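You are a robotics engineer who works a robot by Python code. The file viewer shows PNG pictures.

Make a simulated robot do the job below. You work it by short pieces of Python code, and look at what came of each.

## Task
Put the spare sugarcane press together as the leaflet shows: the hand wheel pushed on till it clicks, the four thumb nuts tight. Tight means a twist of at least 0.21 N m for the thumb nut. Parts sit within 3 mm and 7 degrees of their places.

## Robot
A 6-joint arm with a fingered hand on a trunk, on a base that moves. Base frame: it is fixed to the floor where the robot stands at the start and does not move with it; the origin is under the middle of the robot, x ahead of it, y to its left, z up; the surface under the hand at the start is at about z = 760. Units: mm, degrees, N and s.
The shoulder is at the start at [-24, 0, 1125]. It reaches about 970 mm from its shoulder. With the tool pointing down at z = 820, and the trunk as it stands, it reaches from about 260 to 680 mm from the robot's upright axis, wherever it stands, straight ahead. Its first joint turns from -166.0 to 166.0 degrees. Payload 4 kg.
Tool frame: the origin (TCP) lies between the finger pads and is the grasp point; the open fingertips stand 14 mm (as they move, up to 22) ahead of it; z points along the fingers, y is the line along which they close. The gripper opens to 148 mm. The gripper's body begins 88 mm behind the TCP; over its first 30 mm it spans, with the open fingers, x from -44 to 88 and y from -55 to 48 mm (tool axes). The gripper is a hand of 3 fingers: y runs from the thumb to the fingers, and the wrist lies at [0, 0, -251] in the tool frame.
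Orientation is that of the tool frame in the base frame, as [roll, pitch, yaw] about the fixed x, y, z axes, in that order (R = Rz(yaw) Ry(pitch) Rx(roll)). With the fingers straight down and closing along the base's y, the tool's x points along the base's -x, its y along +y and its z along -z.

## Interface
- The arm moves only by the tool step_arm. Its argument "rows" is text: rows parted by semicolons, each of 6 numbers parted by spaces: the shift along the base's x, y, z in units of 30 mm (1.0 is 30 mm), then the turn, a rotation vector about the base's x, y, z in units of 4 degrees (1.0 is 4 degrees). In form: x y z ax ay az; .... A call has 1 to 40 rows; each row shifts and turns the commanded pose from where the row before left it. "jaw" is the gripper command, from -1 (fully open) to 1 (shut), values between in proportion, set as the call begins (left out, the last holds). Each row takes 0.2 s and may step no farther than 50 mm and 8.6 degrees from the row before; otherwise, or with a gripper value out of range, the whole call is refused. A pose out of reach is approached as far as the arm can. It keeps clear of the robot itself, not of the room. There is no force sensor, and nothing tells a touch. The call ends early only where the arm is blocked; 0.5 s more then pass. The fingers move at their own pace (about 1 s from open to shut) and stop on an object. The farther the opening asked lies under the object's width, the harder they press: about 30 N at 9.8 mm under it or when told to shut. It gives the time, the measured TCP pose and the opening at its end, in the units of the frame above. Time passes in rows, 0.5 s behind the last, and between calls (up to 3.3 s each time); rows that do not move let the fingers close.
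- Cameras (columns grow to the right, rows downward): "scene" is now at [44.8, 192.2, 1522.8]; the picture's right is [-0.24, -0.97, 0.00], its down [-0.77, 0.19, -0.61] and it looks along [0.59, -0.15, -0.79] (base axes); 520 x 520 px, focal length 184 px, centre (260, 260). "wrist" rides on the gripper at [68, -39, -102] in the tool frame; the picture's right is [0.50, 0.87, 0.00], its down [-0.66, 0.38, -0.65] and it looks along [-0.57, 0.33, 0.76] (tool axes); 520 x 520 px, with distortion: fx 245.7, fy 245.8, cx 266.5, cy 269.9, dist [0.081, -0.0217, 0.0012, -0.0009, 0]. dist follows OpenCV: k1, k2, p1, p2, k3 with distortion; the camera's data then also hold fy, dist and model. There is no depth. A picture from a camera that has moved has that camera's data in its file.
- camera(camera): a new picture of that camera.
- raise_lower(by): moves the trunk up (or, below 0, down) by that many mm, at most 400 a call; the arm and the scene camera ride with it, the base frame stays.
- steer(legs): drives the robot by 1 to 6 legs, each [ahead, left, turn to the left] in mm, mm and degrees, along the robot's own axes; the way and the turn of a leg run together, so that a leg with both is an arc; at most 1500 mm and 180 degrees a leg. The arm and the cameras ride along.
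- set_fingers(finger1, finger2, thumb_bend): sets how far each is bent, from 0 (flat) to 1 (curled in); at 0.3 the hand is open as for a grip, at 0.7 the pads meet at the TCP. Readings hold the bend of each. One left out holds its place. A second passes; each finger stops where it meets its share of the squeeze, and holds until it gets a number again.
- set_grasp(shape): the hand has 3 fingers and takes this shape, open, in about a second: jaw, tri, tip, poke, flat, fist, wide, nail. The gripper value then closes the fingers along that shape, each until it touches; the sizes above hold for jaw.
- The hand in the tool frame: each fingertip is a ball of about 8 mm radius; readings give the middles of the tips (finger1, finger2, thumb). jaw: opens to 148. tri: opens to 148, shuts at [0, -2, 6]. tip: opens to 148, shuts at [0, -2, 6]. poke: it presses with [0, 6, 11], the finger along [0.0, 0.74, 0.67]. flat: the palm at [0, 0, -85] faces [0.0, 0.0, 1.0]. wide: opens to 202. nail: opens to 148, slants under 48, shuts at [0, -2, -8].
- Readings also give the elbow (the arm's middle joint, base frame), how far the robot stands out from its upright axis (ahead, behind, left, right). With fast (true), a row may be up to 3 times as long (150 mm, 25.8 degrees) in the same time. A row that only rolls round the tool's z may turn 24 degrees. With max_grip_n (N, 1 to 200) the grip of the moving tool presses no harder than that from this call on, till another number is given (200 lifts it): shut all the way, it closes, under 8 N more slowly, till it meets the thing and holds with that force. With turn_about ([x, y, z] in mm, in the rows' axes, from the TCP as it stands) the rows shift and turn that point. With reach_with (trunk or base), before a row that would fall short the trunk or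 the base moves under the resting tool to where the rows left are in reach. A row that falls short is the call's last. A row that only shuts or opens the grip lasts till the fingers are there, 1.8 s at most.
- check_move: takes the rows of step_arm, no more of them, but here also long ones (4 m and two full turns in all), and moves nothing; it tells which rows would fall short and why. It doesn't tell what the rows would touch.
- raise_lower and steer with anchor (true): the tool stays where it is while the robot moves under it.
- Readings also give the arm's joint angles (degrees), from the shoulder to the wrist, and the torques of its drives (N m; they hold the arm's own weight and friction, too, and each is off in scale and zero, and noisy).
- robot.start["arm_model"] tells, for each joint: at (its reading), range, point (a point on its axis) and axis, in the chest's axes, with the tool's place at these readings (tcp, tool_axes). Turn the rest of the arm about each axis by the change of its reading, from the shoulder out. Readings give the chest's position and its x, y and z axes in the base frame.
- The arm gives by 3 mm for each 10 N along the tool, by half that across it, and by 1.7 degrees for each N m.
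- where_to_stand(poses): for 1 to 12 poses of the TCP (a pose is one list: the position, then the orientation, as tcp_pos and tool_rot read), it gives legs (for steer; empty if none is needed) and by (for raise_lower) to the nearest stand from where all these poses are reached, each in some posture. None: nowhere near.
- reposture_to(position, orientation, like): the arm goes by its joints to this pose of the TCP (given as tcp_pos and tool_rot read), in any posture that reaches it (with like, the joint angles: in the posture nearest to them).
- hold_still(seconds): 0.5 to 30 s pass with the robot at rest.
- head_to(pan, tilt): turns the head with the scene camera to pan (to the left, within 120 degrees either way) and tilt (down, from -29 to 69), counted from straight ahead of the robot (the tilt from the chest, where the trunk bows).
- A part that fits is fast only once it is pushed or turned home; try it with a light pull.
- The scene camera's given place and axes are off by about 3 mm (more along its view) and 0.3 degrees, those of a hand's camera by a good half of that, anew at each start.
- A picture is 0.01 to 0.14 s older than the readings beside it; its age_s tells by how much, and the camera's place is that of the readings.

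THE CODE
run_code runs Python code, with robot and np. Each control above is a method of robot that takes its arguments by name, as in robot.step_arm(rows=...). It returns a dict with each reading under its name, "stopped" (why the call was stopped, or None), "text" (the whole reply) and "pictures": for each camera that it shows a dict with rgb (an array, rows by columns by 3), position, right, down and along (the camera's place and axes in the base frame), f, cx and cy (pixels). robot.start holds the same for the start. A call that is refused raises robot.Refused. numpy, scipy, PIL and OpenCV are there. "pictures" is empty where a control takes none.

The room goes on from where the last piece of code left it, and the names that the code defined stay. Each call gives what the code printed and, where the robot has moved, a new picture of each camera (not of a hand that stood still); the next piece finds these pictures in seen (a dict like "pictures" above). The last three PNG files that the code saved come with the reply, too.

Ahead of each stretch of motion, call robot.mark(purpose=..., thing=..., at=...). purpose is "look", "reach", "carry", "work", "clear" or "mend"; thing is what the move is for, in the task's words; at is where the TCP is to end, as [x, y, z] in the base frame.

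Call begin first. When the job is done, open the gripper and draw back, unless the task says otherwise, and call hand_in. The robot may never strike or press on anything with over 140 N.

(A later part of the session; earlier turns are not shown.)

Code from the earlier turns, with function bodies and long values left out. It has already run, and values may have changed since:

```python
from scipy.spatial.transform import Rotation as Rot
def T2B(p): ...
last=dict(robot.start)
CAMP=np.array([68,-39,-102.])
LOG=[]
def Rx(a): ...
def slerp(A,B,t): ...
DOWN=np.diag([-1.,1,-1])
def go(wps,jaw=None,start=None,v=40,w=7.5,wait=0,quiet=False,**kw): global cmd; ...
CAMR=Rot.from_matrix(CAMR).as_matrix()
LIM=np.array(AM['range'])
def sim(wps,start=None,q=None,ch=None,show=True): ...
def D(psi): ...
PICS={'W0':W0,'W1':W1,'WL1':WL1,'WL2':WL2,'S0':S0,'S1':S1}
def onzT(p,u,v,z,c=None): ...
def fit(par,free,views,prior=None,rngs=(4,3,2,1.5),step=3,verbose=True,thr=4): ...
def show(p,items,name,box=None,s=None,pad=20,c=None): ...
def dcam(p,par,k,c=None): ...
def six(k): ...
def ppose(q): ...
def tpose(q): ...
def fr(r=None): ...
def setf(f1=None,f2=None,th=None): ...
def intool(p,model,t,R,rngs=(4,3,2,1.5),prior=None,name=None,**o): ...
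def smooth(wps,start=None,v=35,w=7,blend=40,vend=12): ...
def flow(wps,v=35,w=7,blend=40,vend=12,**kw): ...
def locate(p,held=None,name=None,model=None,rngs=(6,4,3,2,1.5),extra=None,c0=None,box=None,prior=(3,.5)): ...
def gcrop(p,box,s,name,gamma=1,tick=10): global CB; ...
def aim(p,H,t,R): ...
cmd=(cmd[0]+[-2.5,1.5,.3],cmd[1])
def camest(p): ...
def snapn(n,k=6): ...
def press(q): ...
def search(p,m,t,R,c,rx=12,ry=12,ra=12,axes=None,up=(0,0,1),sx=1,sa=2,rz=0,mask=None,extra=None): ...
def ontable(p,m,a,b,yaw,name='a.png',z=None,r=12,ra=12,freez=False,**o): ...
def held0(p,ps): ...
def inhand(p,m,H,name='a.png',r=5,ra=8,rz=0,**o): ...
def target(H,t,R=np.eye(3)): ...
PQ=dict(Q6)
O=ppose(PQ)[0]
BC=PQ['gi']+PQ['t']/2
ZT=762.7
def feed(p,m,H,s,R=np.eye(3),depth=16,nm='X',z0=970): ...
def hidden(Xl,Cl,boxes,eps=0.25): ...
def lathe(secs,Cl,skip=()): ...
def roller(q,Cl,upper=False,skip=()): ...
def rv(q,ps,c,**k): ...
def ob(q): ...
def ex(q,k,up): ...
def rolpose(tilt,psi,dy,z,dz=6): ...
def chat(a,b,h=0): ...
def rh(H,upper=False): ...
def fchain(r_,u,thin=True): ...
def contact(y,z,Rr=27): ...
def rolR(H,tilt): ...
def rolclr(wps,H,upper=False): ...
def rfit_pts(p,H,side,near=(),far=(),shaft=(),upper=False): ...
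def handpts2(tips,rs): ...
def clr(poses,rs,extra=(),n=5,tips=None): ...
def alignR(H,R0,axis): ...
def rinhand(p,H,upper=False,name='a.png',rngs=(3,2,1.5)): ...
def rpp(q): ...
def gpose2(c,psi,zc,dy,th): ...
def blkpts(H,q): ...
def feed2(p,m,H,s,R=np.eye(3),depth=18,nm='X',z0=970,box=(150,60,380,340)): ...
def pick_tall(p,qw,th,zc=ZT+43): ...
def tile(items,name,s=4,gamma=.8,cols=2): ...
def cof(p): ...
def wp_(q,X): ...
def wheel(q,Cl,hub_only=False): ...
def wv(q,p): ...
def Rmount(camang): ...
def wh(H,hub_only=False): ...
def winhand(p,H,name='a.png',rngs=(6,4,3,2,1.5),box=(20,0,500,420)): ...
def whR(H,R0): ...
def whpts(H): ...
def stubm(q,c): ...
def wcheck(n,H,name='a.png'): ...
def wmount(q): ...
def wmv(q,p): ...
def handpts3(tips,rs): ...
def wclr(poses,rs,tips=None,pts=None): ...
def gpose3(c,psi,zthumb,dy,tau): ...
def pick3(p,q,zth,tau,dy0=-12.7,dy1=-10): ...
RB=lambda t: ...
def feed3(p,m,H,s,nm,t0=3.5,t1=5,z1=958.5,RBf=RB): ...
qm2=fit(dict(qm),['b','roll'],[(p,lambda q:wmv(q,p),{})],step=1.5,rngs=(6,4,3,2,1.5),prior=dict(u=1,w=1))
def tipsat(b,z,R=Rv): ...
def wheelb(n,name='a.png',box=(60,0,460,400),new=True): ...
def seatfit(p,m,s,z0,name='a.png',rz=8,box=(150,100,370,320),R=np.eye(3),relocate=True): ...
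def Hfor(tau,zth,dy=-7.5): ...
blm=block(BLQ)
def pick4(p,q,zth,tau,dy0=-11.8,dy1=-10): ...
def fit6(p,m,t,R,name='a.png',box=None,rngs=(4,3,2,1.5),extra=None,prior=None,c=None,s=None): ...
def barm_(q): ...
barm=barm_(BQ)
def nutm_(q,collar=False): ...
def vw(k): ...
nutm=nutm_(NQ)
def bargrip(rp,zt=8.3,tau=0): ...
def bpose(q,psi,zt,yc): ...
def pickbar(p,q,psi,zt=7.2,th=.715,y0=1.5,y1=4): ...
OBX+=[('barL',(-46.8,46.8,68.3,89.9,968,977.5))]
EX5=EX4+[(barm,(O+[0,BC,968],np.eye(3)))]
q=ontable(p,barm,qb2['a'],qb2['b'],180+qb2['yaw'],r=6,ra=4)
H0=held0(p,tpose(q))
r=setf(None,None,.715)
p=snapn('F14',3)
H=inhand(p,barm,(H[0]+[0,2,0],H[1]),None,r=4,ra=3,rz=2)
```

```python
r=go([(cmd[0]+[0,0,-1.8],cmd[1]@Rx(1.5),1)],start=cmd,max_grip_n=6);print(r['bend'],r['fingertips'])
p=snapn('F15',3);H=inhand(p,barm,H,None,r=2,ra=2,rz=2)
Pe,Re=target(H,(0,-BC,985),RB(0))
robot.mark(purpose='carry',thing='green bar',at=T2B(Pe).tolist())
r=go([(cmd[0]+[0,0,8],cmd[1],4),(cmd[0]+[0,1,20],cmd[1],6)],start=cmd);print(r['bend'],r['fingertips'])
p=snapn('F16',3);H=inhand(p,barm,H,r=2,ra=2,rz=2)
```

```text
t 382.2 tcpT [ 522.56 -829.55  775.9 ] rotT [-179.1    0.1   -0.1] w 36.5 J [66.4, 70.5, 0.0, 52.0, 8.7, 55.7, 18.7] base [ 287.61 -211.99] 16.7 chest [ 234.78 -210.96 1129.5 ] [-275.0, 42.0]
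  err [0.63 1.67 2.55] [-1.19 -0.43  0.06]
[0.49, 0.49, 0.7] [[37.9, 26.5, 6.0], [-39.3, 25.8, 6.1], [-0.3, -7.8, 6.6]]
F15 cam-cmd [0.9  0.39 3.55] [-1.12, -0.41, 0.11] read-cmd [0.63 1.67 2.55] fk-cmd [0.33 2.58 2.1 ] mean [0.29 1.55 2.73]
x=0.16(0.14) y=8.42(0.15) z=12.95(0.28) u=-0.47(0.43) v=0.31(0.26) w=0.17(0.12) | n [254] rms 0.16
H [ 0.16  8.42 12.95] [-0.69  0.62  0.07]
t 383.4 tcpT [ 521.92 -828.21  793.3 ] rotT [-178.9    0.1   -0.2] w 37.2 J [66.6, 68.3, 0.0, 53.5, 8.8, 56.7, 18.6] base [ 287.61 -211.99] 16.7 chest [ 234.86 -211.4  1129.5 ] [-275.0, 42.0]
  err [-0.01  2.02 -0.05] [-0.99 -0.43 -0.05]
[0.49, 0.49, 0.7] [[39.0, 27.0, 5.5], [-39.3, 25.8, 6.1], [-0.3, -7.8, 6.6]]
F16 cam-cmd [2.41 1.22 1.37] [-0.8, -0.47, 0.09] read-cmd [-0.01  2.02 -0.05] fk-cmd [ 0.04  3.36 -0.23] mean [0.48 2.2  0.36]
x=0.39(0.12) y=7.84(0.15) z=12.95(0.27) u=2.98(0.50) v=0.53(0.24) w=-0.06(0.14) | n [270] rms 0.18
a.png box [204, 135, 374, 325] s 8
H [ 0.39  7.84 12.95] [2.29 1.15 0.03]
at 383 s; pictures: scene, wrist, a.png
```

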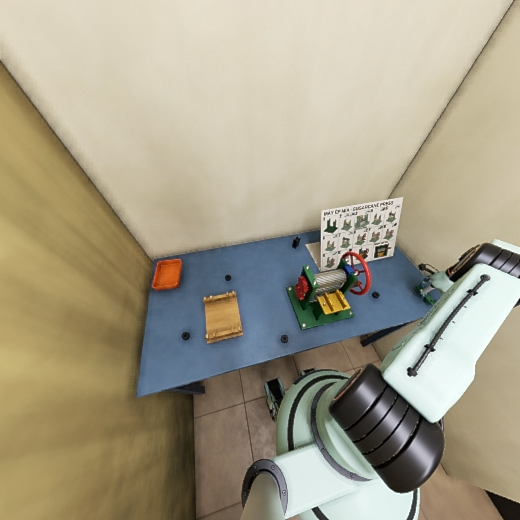

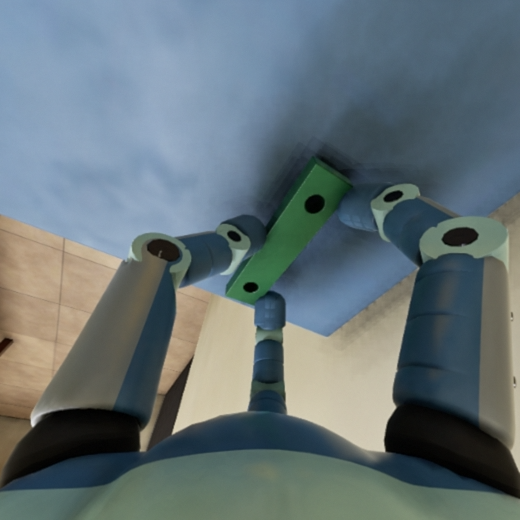

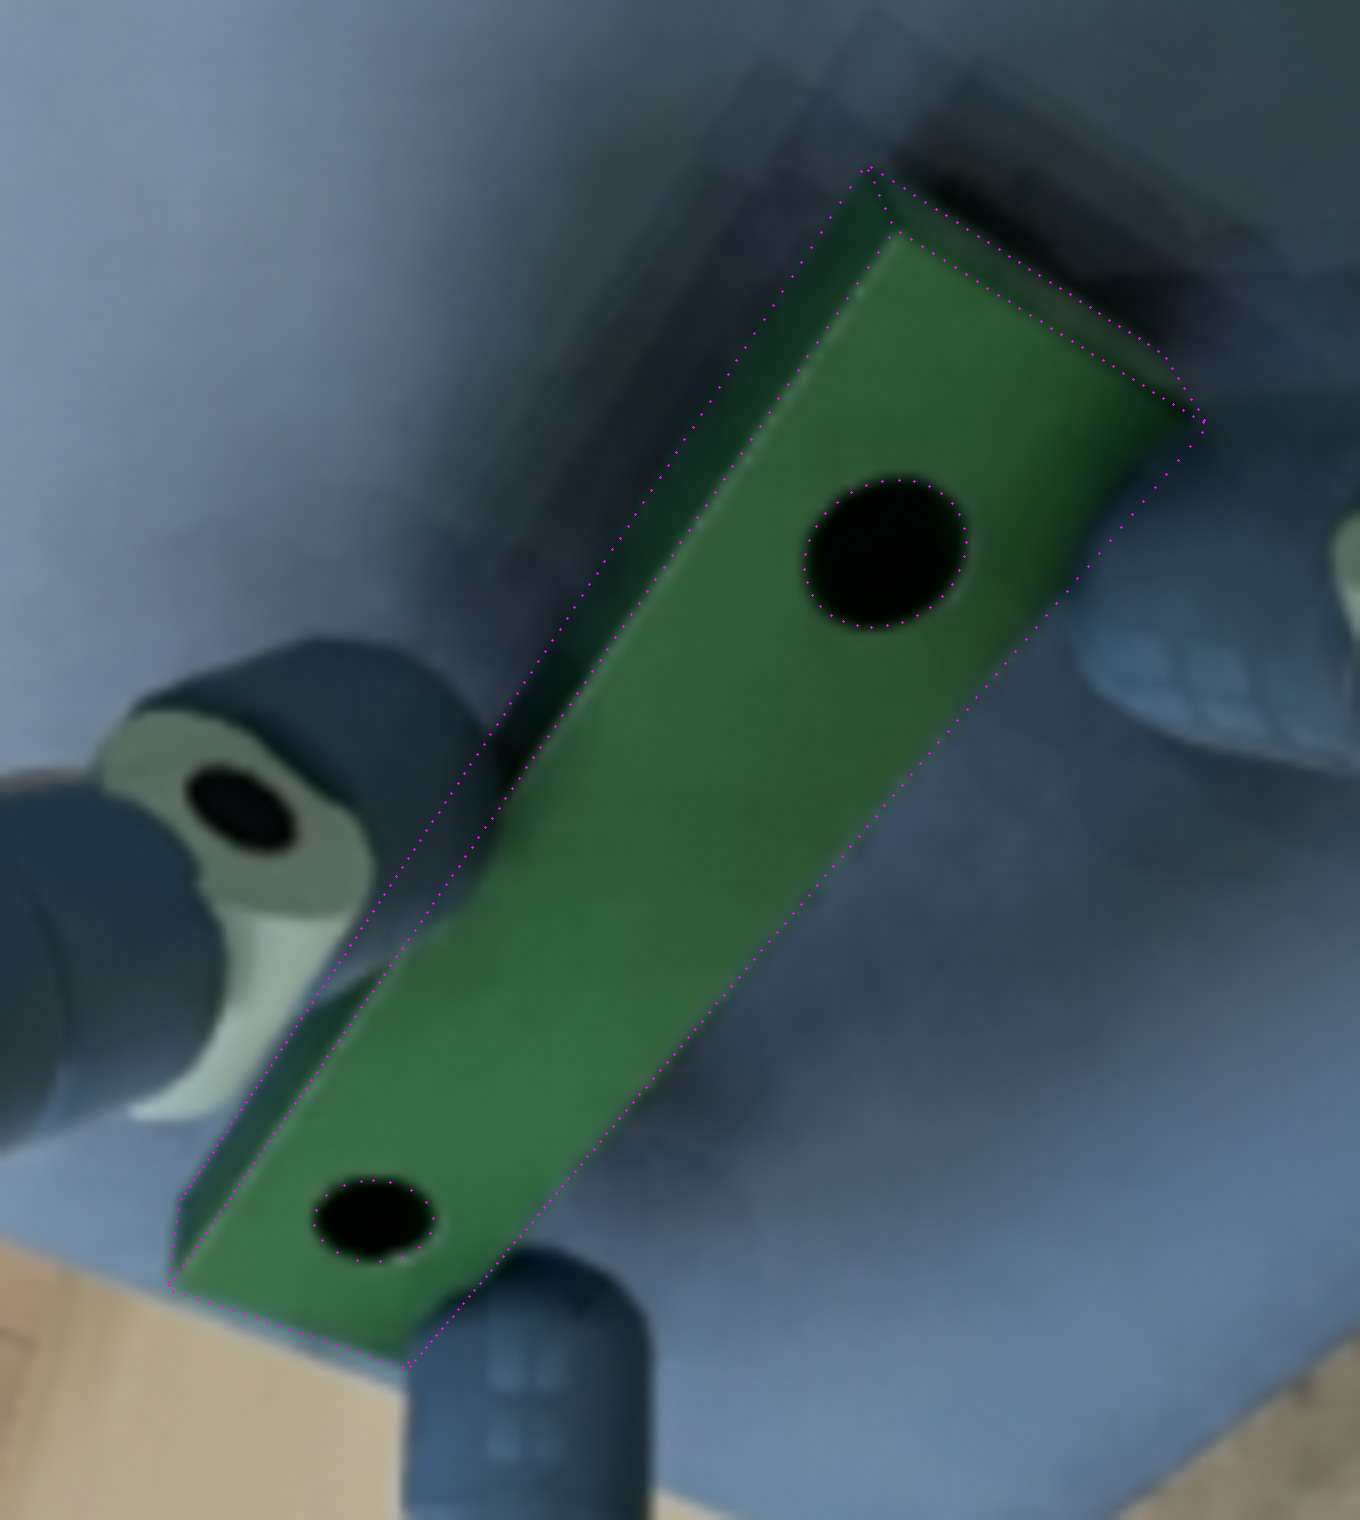

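```python
tips=np.array(last['fingertips']);rs=fr()[:,0]
Pt,Rt=target(H,(0,-BC+2,1000),RB(13))
wps=[(cmd[0]+[4,12,90],cmd[1]),(np.array([565,-600,1062.]),slerp(cmd[1],Rt,.6)),(Pt+[-6,8,42],Rt),(Pt,Rt)]
sim(wps,start=cmd)
S=smooth(wps,cmd,45,7,45,9);c1=clr(S,rs,tips=tips);w1=wclr(S,rs,tips)
B=np.array([[x,y,z] for x in np.linspace(-47,47,9) for y in (-11,11) for z in (-8,9)]);B=np.c_[B@H[1].T+H[0],np.zeros((len(B),2))]
w2=wclr(S,rs,pts=B);print(len(S),c1,w1,w2);assert w1[0]>3 and w2[0]>8
r=flow(wps,v=45,w=7,blend=45,vend=9);print(r['bend'],r['fingertips'])
p=snapn('F17',4)
def barH(p,H):
    out=[];c0=H[0]+H[1]@[0,0,4.65];r0=Rot.from_matrix(H[1]@DOWN).as_rotvec(degrees=True)[0]
    for ro in (2,10,18,25,32):
        R0=Rx(ro)@DOWN.T;t0=np.array([.2,8.5,8.3+ro*.13])-R0@[0,0,4.65]
        t,R=search(p,barm,t0,R0,(CAMP,CAMR),2,3,2,rz=2)
        Hh=intool(p,barm,t,R,rngs=(3,2,1.5));print(ro,Hh[0],Rot.from_matrix(Hh[1]@DOWN).as_rotvec(degrees=True));out.append(Hh)
    return out
Hs=barH(p,H)
```

```text
[ 525.93 -818.23  883.35] [66.93 59.13 56.66  8.18 63.61 19.32] 
[ 565. -600. 1062.] [ 51.6   13.81 104.65   0.03  50.86  38.94] 
[ 626.07 -423.16 1052.43] [ 22.93   3.38 119.52 -16.11  46.33  78.17] 
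[ 632.07 -431.16 1010.43] [ 23.36   8.54 120.81 -18.03  40.07  80.45] 
19 [('stud/tip', 13.4), ('blueR/tip', 25.4), ('post/tip', 29.8), ('stud/mid', 34.5), ('uproll/tip', 38.8)] (10.2, 'tip', [39.0, -94.0, 1011.0]) (16.6, 'tip', [35.0, -90.0, 995.0])
t 387.6 tcpT [ 631.99 -429.32 1010.8 ] rotT [163.7   0.7  -0.3] w 36.7 J [22.6, 8.0, 0.0, 121.6, -19.6, 39.4, 82.5] base [ 287.61 -211.99] 16.7 chest [ 234.95 -211.43 1129.5 ] [-275.0, 42.0]
  err [-0.09  1.85  0.37] [-1.01 -0.42  0.05]
[0.49, 0.49, 0.7] [[38.0, 25.5, 6.0], [-39.3, 25.8, 6.1], [-0.3, -7.8, 6.6]]
F17 cam-cmd [1.34 2.56 1.4 ] [-0.72, -0.52, 0.28] read-cmd [-0.09  1.85  0.37] fk-cmd [0.25 2.49 0.9 ] mean [0.17 2.3  0.89]
x=0.56(0.12) y=7.84(0.16) z=13.88(0.28) u=2.18(0.44) v=0.60(0.26) w=0.21(0.14) | n [270] rms 0.26
2 [ 0.56  7.84 13.88] [4.18 0.6  0.2 ]
x=0.58(0.12) y=7.82(0.16) z=13.85(0.28) u=-5.73(0.43) v=0.61(0.26) w=0.24(0.13) | n [270] rms 0.26
10 [ 0.58  7.82 13.85] [4.27 0.62 0.18]
x=0.59(0.12) y=7.79(0.16) z=13.82(0.28) u=-13.63(0.43) v=0.61(0.26) w=0.27(0.13) | n [270] rms 0.28
18 [ 0.59  7.79 13.82] [4.37 0.65 0.17]
x=-0.98(0.15) y=11.14(0.23) z=19.65(0.48) u=0.52(0.49) v=-2.21(0.38) w=1.23(0.17) | n [228] rms 0.31
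25 [-0.98 11.14 19.65] [25.51 -1.91  1.69]
x=-0.87(0.15) y=10.91(0.23) z=19.16(0.48) u=-6.01(0.47) v=-2.25(0.38) w=1.10(0.15) | n [235] rms 0.31
32 [-0.87 10.91 19.16] [25.99 -1.87  1.69]
at 388 s; pictures: scene, wrist
```

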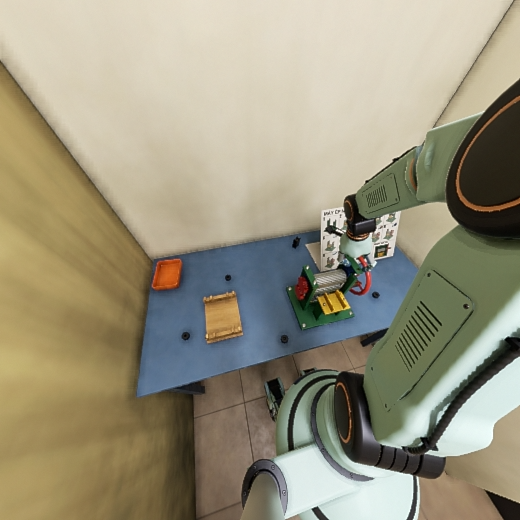

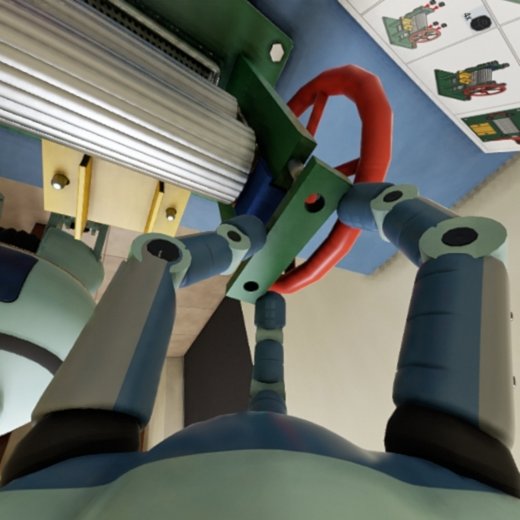

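```python
H=Hs[0];tips=np.array(last['fingertips']);rs=fr()[:,0]
locate(p,(barm,H),'a.png',rngs=(6,4,3,2,1.5),prior=(1.5,.25),extra=EX5,c0=camest(p),box=(150,20,420,330))
for t1 in (5,7,9):
    out=[]
    for z1 in (995,991,987,984):
        P,R=target(H,(0,-BC,z1),RB(t1));out.append(wclr([(P,R)],rs,tips)[0])
    print(t1,out)
```

```text
Ax=0.19(0.28) Ay=-2.08(0.55) Az=-1.10(0.63) Au=-0.14(0.08) Av=-0.13(0.05) Aw=-0.24(0.12) | n [222] rms 0.33
tool [ 632.36 -430.88 1010.23] tool-cmd [0.28, 0.29, -0.2] [-0.65, -0.49, -0.05]
held rel press [0.53, -77.21, 999.03] [11.76, 0.0, 179.64]
a.png box [150, 20, 420, 330] s 3.87
5 [5.5, 4.0, 3.0, 2.5]
7 [6.1, 4.5, 3.5, 3.0]
9 [6.6, 5.0, 4.0, 3.5]
at 388 s; pictures: a.png
```

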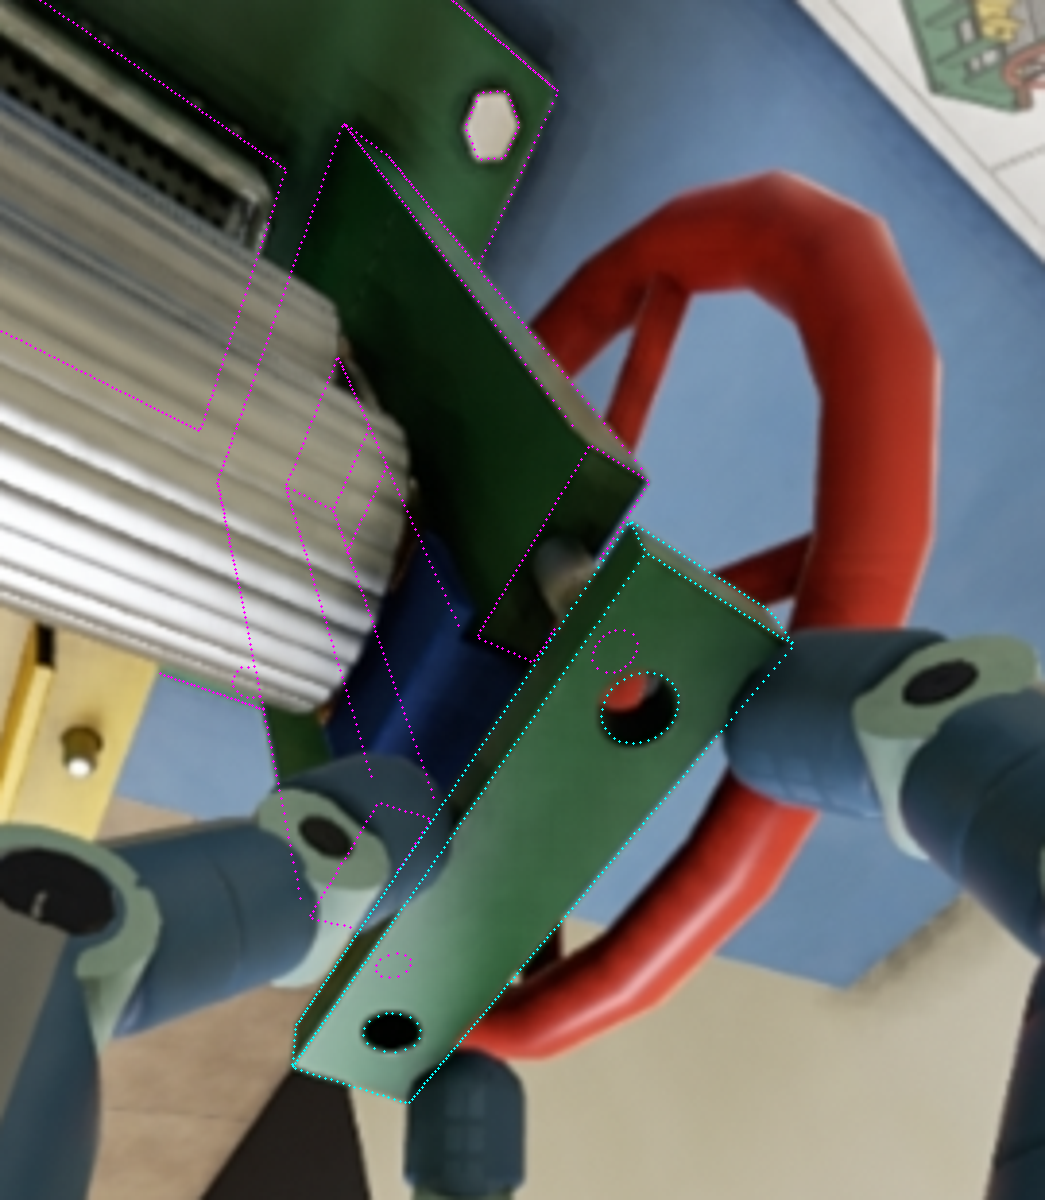

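```python
print(qm2)
def locate2(p,held=None,name=None,wb=-106.6,rngs=(4,3,2,1.5),prior=(1.5,.25),box=None,more=(),c0=None,extra=None):
    q={k:0. for k in six('A')};m=press(PQ);ps=ppose(PQ);c=c0 or camest(p);ex=list(EX5 if extra is None else extra)
    if held is not None:
        Rt=c[1]@CAMR.T;Pt=c[0]-Rt@CAMP;ex.append((held[0],(Pt+Rt@held[1][0],Rt@held[1][1])))
    ms=list(more)
    if wb is not None:
        p['cloc']=c;w=wmv(dict(qm2,b=wb),p);ms.append(w[:2])
    V=[(p,lambda q:(m,ps,dcam(p,q,'A',c)),dict(extra=ex+list(more)))]+[(p,lambda q,mm=mm:(mm[0],mm[1],dcam(p,q,'A',c)),dict(extra=[e for e in ex if e[0] is not mm[0] or np.abs(e[1][0]-mm[1][0]).max()>1]+[(m,ps)])) for mm in ms]
    q=fit(q,list(q),V,rngs=rngs,prior={k:prior[0] if k[1] in 'xyz' else prior[1] for k in q})
    cc=dcam(p,q,'A',c);Rt=cc[1]@CAMR.T;Pt=cc[0]-Rt@CAMP;p['loc']=(Pt,Rt);p['cloc']=cc
    print('tool',Pt,'tool-cmd',(Pt-p['cmd'][0]).round(2).tolist(),Rot.from_matrix(Rt@p['cmd'][1].T).as_rotvec(degrees=True).round(2).tolist())
    it=[(m,ps,cc)]+[(mm[0],mm[1],cc) for mm in ms]
    if held is not None:
        hp=(Pt+Rt@held[1][0],Rt@held[1][1]);it.insert(1,(held[0],hp,cc));p['hp']=hp
        print('held rel press',(ps[1].T@(hp[0]-ps[0])).round(2).tolist(),Rot.from_matrix(ps[1].T@hp[1]).as_euler('xyz',degrees=True).round(2).tolist())
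    if name: show(p,it,name,box=box)
    return Pt,Rt
locate2(p,(barm,H),'a.png',box=(150,20,420,330),more=[(blm,(O+[0,-BC,944.8],np.eye(3)))])
```

```text
{'a': np.float64(-0.09875281842078057), 'b': -106.8, 'z': np.float64(923.5166701583978), 'roll': np.float64(98.45786856971195), 'u': np.float64(0.059580170632469336), 'w': np.float64(-0.26282566741404106)}
Ax=1.17(0.26) Ay=-1.56(0.30) Az=-1.12(0.19) Au=-0.21(0.06) Av=0.33(0.04) Aw=0.10(0.10) | n [208, 34, 190] rms 0.35
tool [ 633.01 -430.86 1010.83] tool-cmd [0.94, 0.31, 0.4] [-0.72, -0.03, 0.29]
held rel press [1.16, -77.2, 999.64] [11.83, -0.45, 179.98]
a.png box [150, 20, 420, 330] s 3.87
at 388 s; pictures: a.png
```

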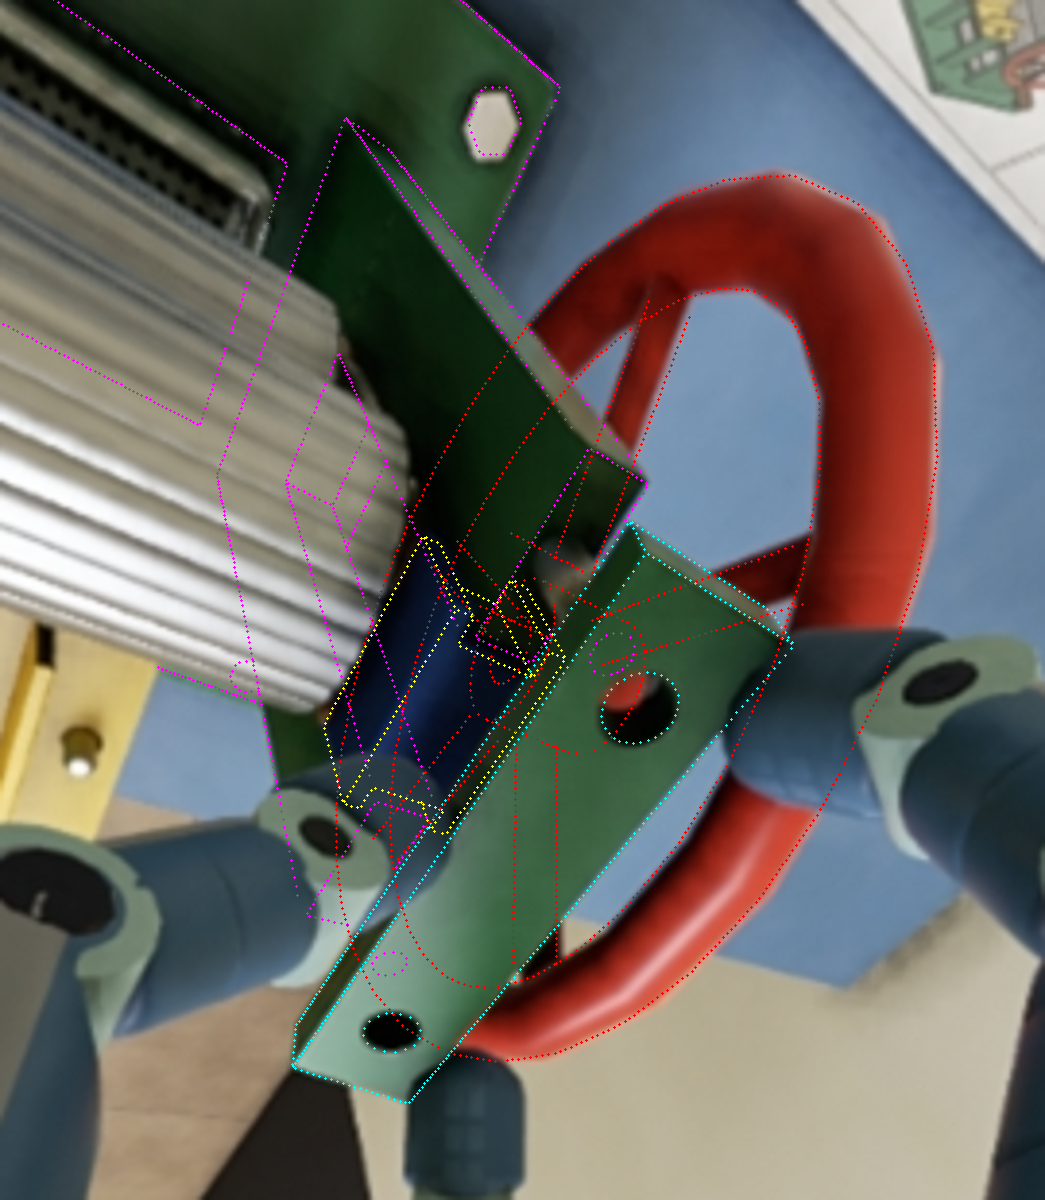

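```python
Pa,Ra=aim(p,H,(0.3,-BC,994.5),RB(6));Pb,Rb=aim(p,H,(0.3,-BC-.2,987),RB(6));print(Pa-cmd[0])
r=go([(Pa,Ra,3),(Pb,Rb,2)],start=cmd,w=3.5);print(r['fingertips'])
p=snapn('F18',3);H2=inhand(p,barm,H,None,r=2,ra=2,rz=2)
locate(p,(barm,H2),'a.png',rngs=(5,4,3,2,1.5),prior=(1.5,.25),extra=EX5,c0=camest(p),box=(180,90,400,330))
```

```text
[-0.96 -3.11 -4.05]
t 389.2 tcpT [ 631.75 -432.9   999.2 ] rotT [169.4   0.   -0.4] w 36.6 J [26.3, 9.9, 0.0, 120.4, -10.0, 38.8, 71.7] base [ 287.61 -211.99] 16.7 chest [ 234.86 -211.4  1129.5 ] [-275.0, 42.0]
  err [0.63 1.58 0.31] [-1.14 -0.65 -0.14]
[[38.0, 25.5, 6.0], [-39.3, 25.8, 6.1], [-0.3, -7.8, 6.6]]
F18 cam-cmd [2.27 1.51 1.49] [-1.06, -0.54, 0.05] read-cmd [0.63 1.58 0.31] fk-cmd [0.76 2.95 0.3 ] mean [0.89 2.01 0.7 ]
x=0.59(0.12) y=7.75(0.15) z=13.83(0.28) u=0.24(0.41) v=0.22(0.27) w=-0.19(0.13) | n [268] rms 0.22
H [ 0.59  7.75 13.83] [ 4.42  0.82 -0.  ]
Ax=0.78(0.40) Ay=1.07(0.57) Az=-6.39(0.77) Au=-0.73(0.08) Av=0.16(0.07) Aw=-0.20(0.12) | n [220] rms 0.37
tool [ 632.33 -432.36  994.09] tool-cmd [1.22, 2.12, -4.8] [-1.48, -0.22, -0.16]
held rel press [0.56, -77.56, 981.97] [6.52, 0.37, 179.77]
a.png box [180, 90, 400, 330] s 5.0
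at 389 s; pictures: scene, wrist, a.png
```

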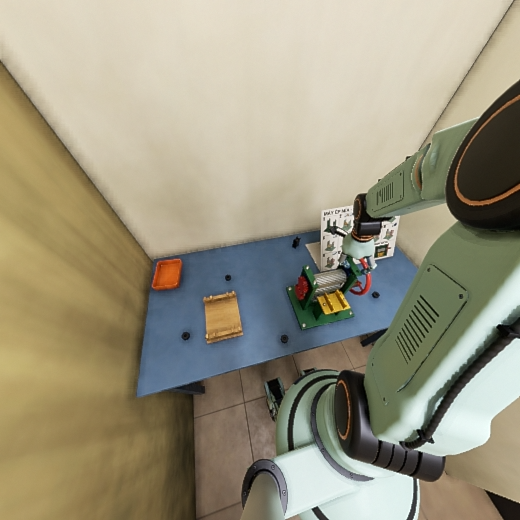

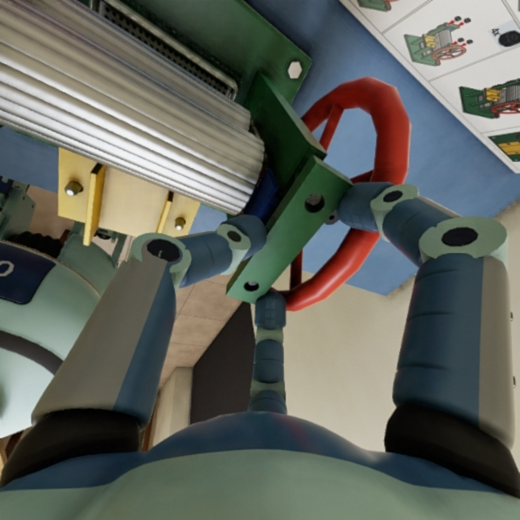

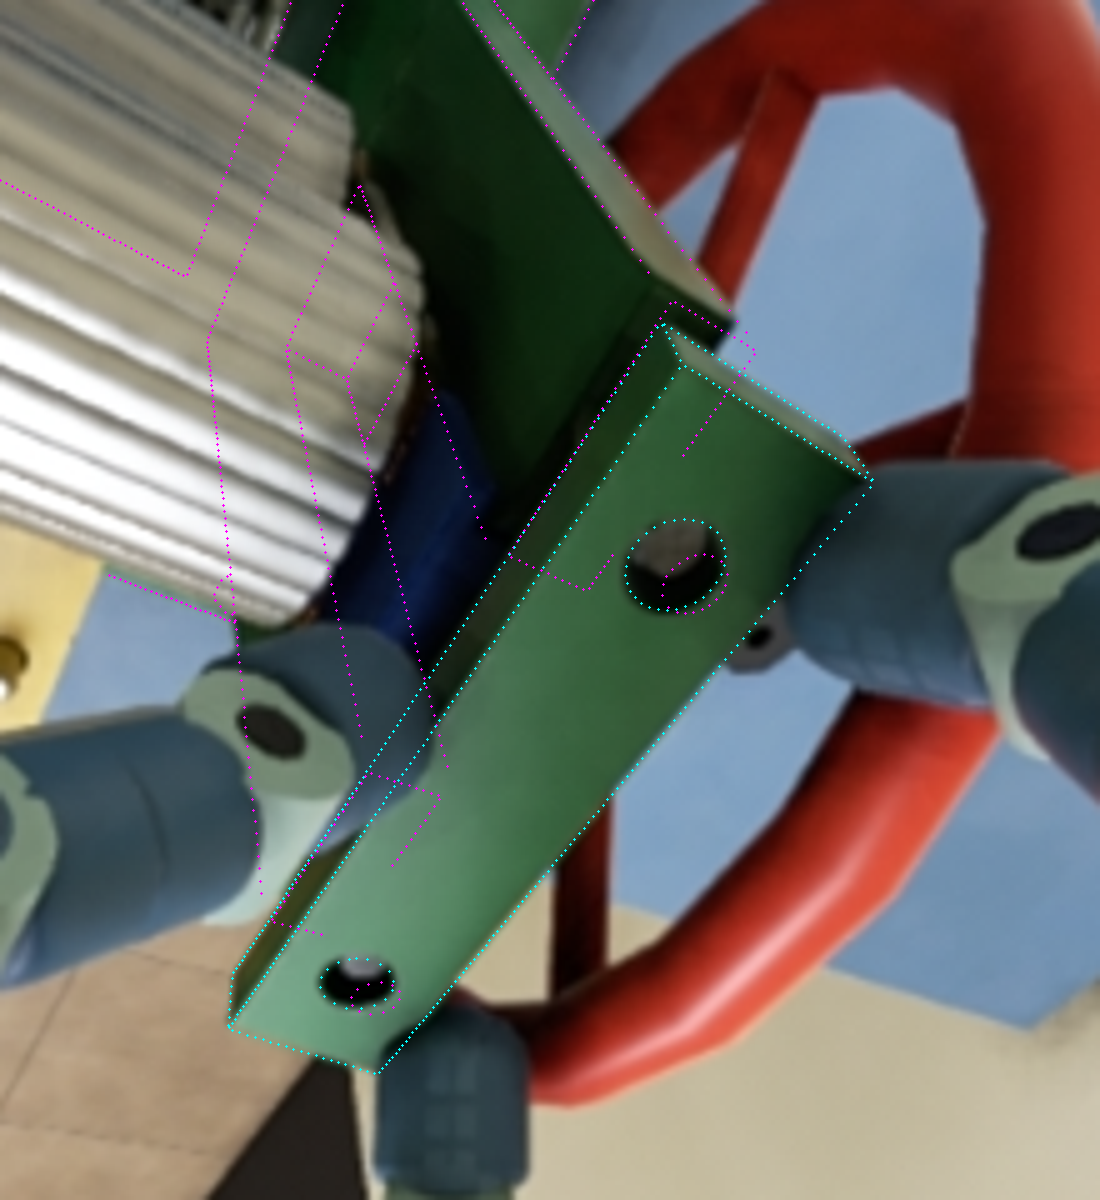

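```python
r=go([(cmd[0]-[0,0,3],cmd[1],3)],start=cmd);print(r['fingertips'])
robot.mark(purpose='clear',thing='green bar',at=T2B(cmd[0]).tolist())
r=setf(.465,.465,.62);print(r['fingertips'])
EX6=EX5+[(barm,(O+[0,-BC,968],np.eye(3)))]
p=snapn('F19',4);locate(p,None,None,rngs=(3,2,1.5),prior=(.8,.2),extra=EX6,c0=camest(p))
t,R=fit6(p,barm,O+[0,-79.1,968],np.eye(3),box=(170,90,370,320),s=5,prior=dict(x=.3,y=.3,z=5,u=2,v=1,w=1))
```

```text
t 389.7 tcpT [ 632.23 -433.04  996.7 ] rotT [169.4   0.   -0.4] w 36.6 J [26.3, 10.1, 0.0, 120.5, -10.1, 38.4, 71.8] base [ 287.61 -211.99] 16.7 chest [ 234.95 -211.43 1129.5 ] [-275.0, 42.0]
  err [1.11 1.43 0.81] [-1.14 -0.65 -0.14]
[[38.0, 25.5, 6.0], [-39.3, 25.8, 6.1], [-0.3, -7.8, 6.6]]
bend [0.46, 0.46, 0.66] r,z [[52.5, 6.4], [52.5, 5.9], [14.4, 6.2]] w 46.2
[[45.2, 26.8, 6.4], [-44.8, 27.3, 5.9], [0.7, -14.4, 6.2]]
F19 cam-cmd [1.5  1.97 0.7 ] [-1.12, -0.5, 0.03] read-cmd [1.07 1.65 0.31] fk-cmd [0.59 2.98 0.32] mean [0.72 2.2  0.45]
Ax=0.75(0.28) Ay=-0.41(0.34) Az=-0.62(0.27) Au=-0.26(0.07) Av=0.15(0.05) Aw=-0.03(0.10) | n [208] rms 0.31
tool [ 632.31 -433.07  996.13] tool-cmd [1.19, 1.4, 0.25] [-1.04, -0.2, -0.01]
x=632.08(0.09) y=-444.21(0.15) z=969.30(0.23) u=-0.15(0.33) v=0.11(0.22) w=0.10(0.14) | n [361] rms 0.18
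rel [ -0.22 -79.19 969.3 ] [-0.15  0.11  0.1 ]
a.png box [170, 90, 370, 320] s 5
at 391 s; pictures: scene, wrist, a.png
```

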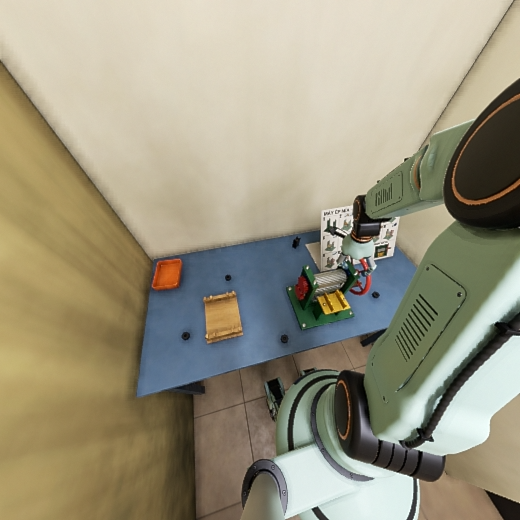

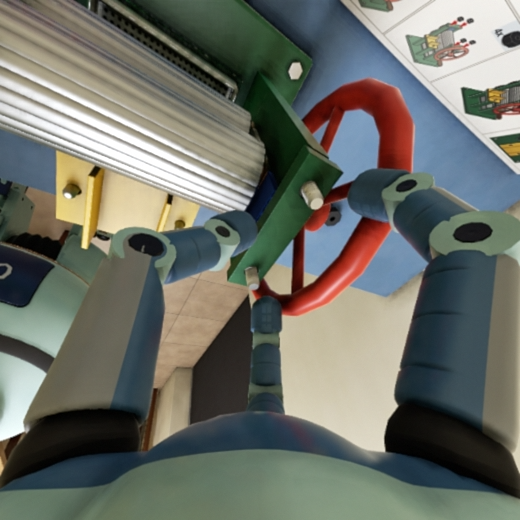

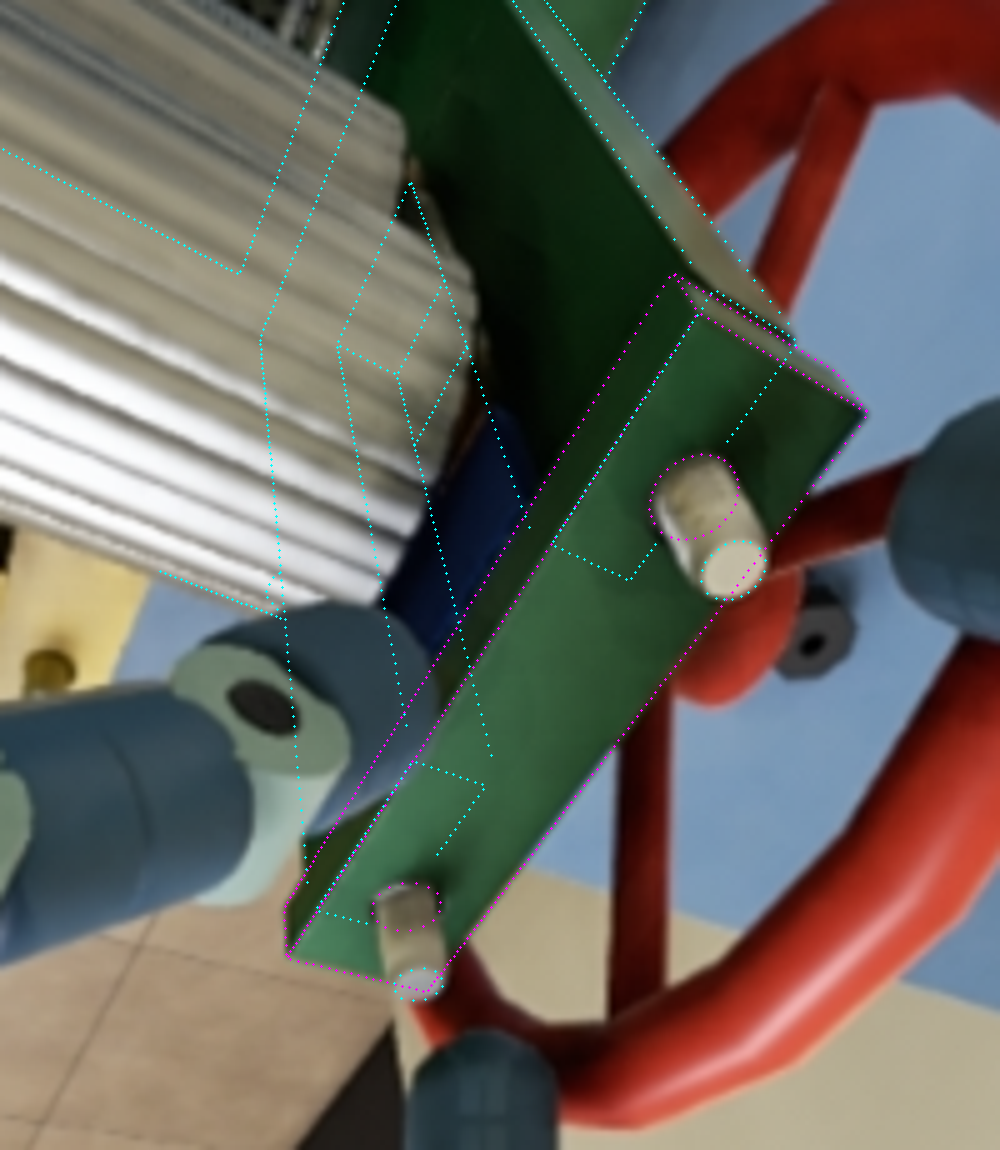

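```python
OBX+=[('barR',(-46.8,46.8,-89.9,-68.3,968,978.5))]
tile([(PICS[k],(0,0,520,520)) for k in ['WL1','WL2']],'a.png',s=1.6,gamma=.9,cols=2)
gcrop(PICS['E4'],(370,0,520,160),7,'b.png')
cands=[k for k in PICS if k[0] in 'H'];tile([(PICS[k],(0,0,520,520)) for k in cands[:6]],'c.png',s=1,gamma=.9,cols=3)
```

```text
at 391 s; pictures: a.png, b.png, c.png
```

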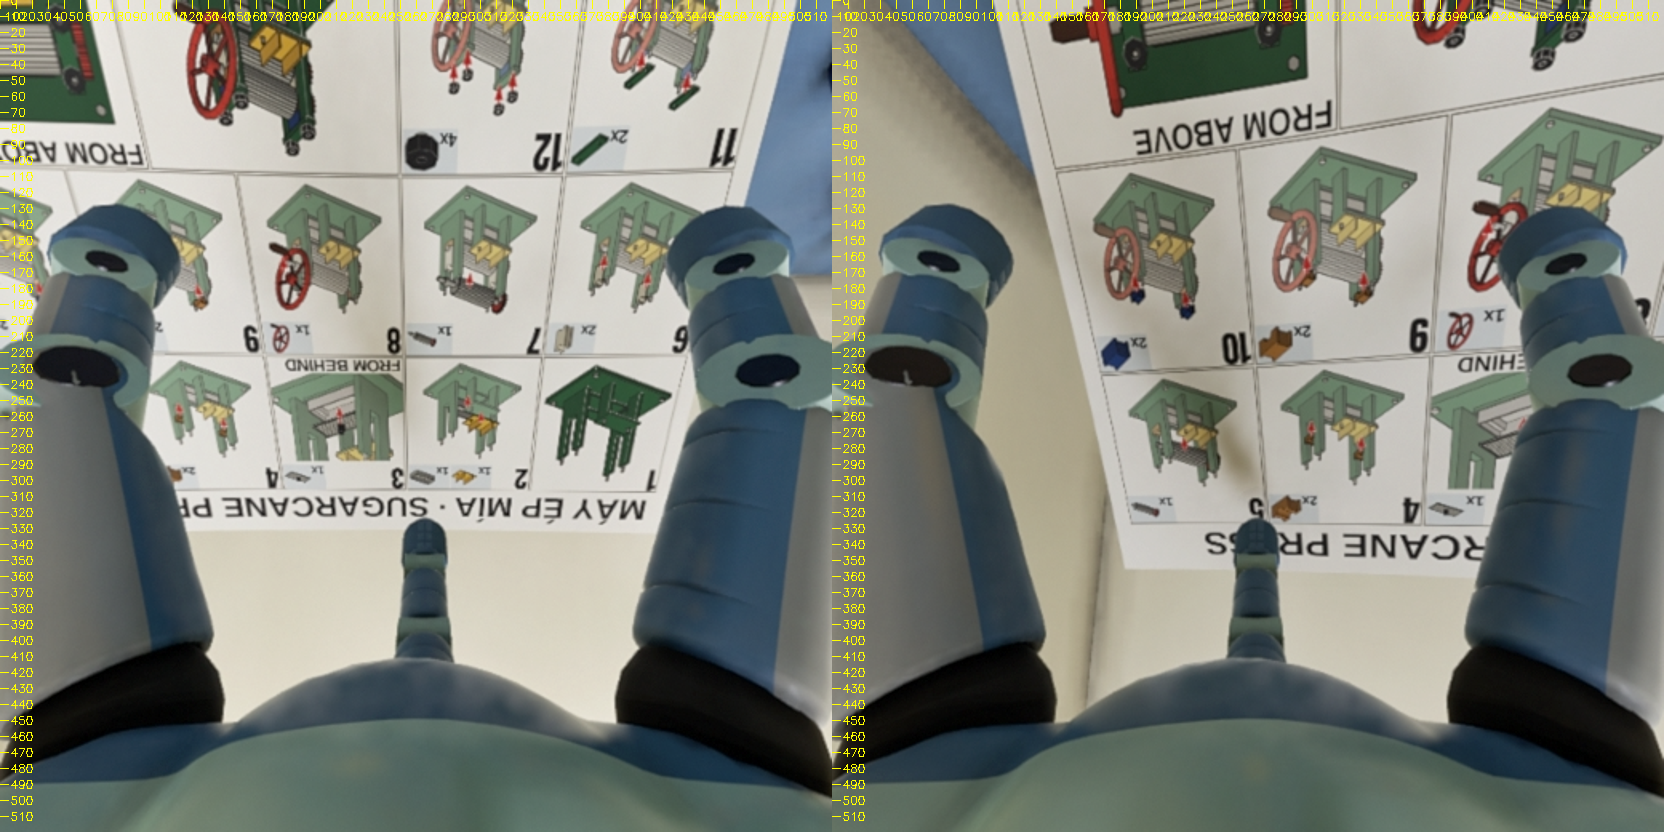

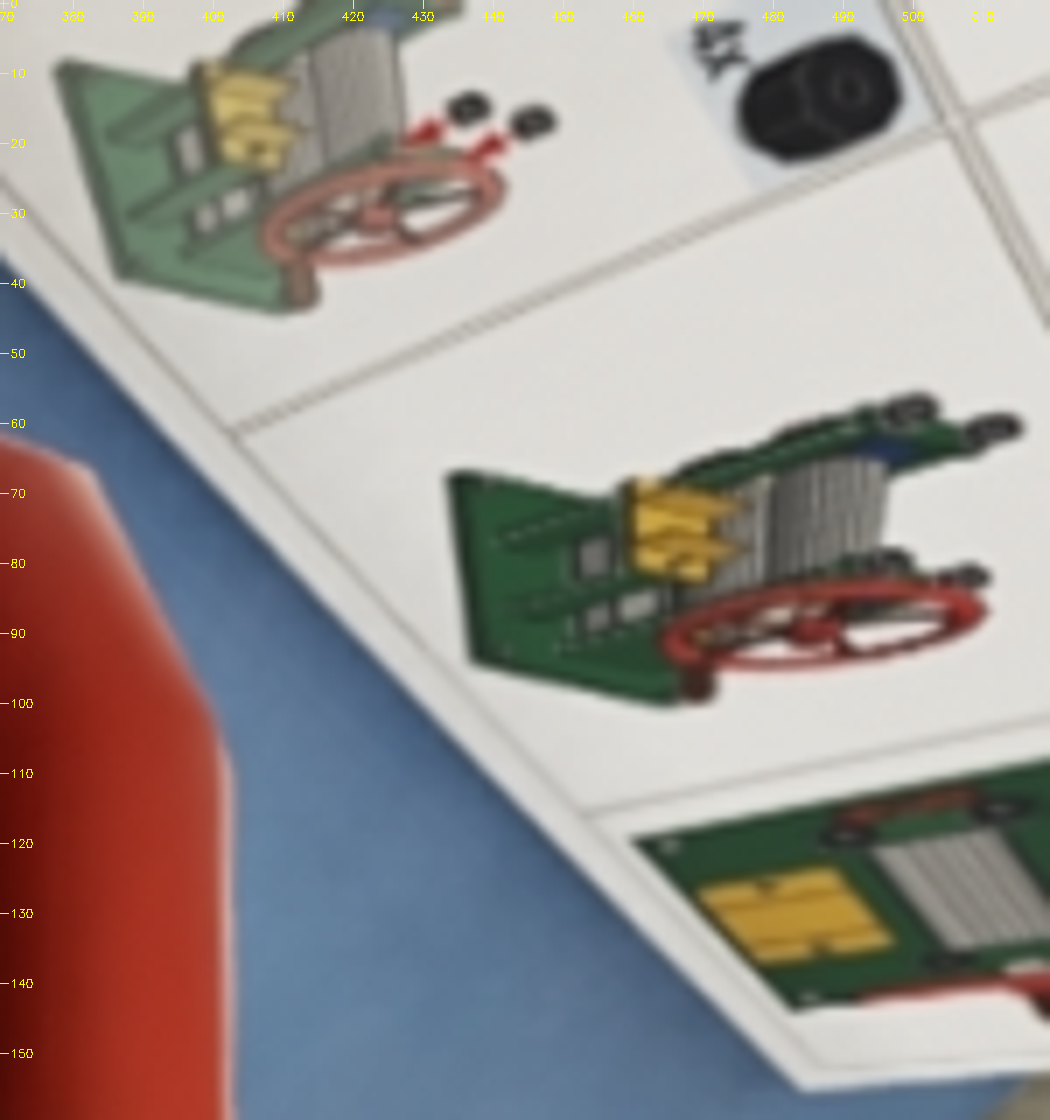

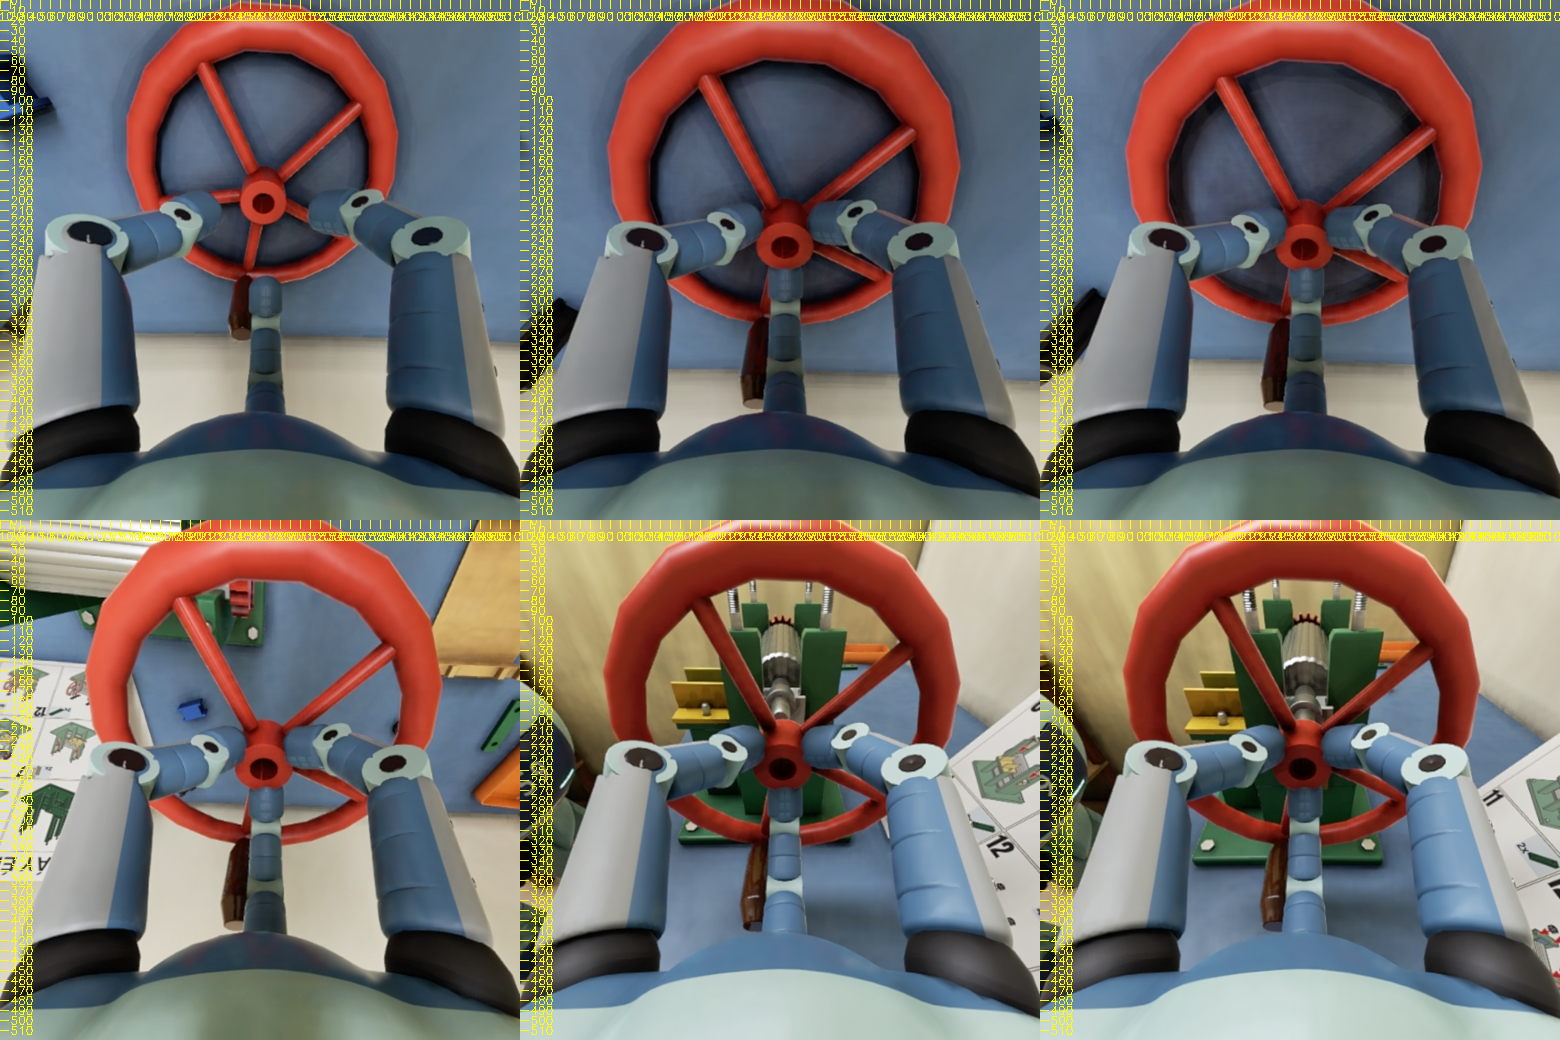

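```python
for k,u in (('E11',(337,318)),('F10',(299.5,260)),('F6',(337,298))): print(onzT(PICS[k],*u,ZT+16.6,cof(PICS[k])))
qn1=ontable(PICS['E11'],nutm,826,8,0,r=8,ra=24)
print([k for k in last.keys()])
tk=[k for k in last if 'torq' in k][0]
T6=np.array([[r['t'],r['joint angles'][-1],r[tk][-1]] for r in LOG[-45:] if tk in r]);print(T6.T[2].round(2).tolist(),T6[:,2].mean(),T6[:,2].std())
print(last[tk]);print(LIM)
for e in (1,-1):
    sim([(O+[e*32,BC,1040],D(-60)),(O+[e*32,BC,1003],D(58))],start=cmd)
```

```text
[825.03   4.94 779.3 ]
[828.23   2.95 779.3 ]
[824.06   0.33 779.3 ]
a=826.29(0.46) b=4.19(0.46) yaw=14.08(4.35) | n [58] rms 0.27
a.png box [315, 296, 356, 335] s 8
['stopped', 'text', 't', 'tcp_pos', 'tool_rot', 'grip_width', 'shape', 'bend', 'fingertips', 'joint angles', 'joint torques', 'elbow', 'trunk travel left (down, up)', 'robot x, y, heading', 'stands out', 'chest position', 'chest axes', 'head pan, tilt', 'pictures']
[-0.01, -0.01, -0.01, -0.08, 0.03, 0.03, -0.05, -0.07, -0.05, -0.05, -0.04, 0.02, -0.13, -0.15, -0.01, -0.09, -0.06, 0.0, -0.05, -0.07, 0.0, -0.13, -0.03, 0.03, -0.04, -0.04, -0.17, -0.08, -0.11, -0.04, -0.03, -0.08, -0.02, 0.01, -0.06, -0.1, -0.07, -0.1, -0.08, -0.16, -0.13, 0.02, -0.04, 0.01, -0.04] -0.05177777777777779 0.051781115772231906
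[0.76, -14.01, 2.3, -5.55, -0.2, -0.27, -0.04]
[[-164.  164.]
 [ -84.  118.]
 [   0.    0.]
 [   2.  147.]
 [-164.  164.]
 [-115.  115.]
 [-172.  172.]]
[ 664.3  -285.91 1040.  ] [ 11.08   4.86 117.59   1.9   50.12 -42.37] 
[ 664.3  -285.91 1003.  ] [  10.95    8.37  120.06    2.07   44.13 -160.51] 
[ 600.3  -285.91 1040.  ] [ 13.3   -3.48 128.64   2.37  47.47 -44.96] 
[ 600.3  -285.91 1003.  ] [  13.11    0.59  131.32    2.64   40.72 -163.17]
at 391 s; pictures: a.png
```

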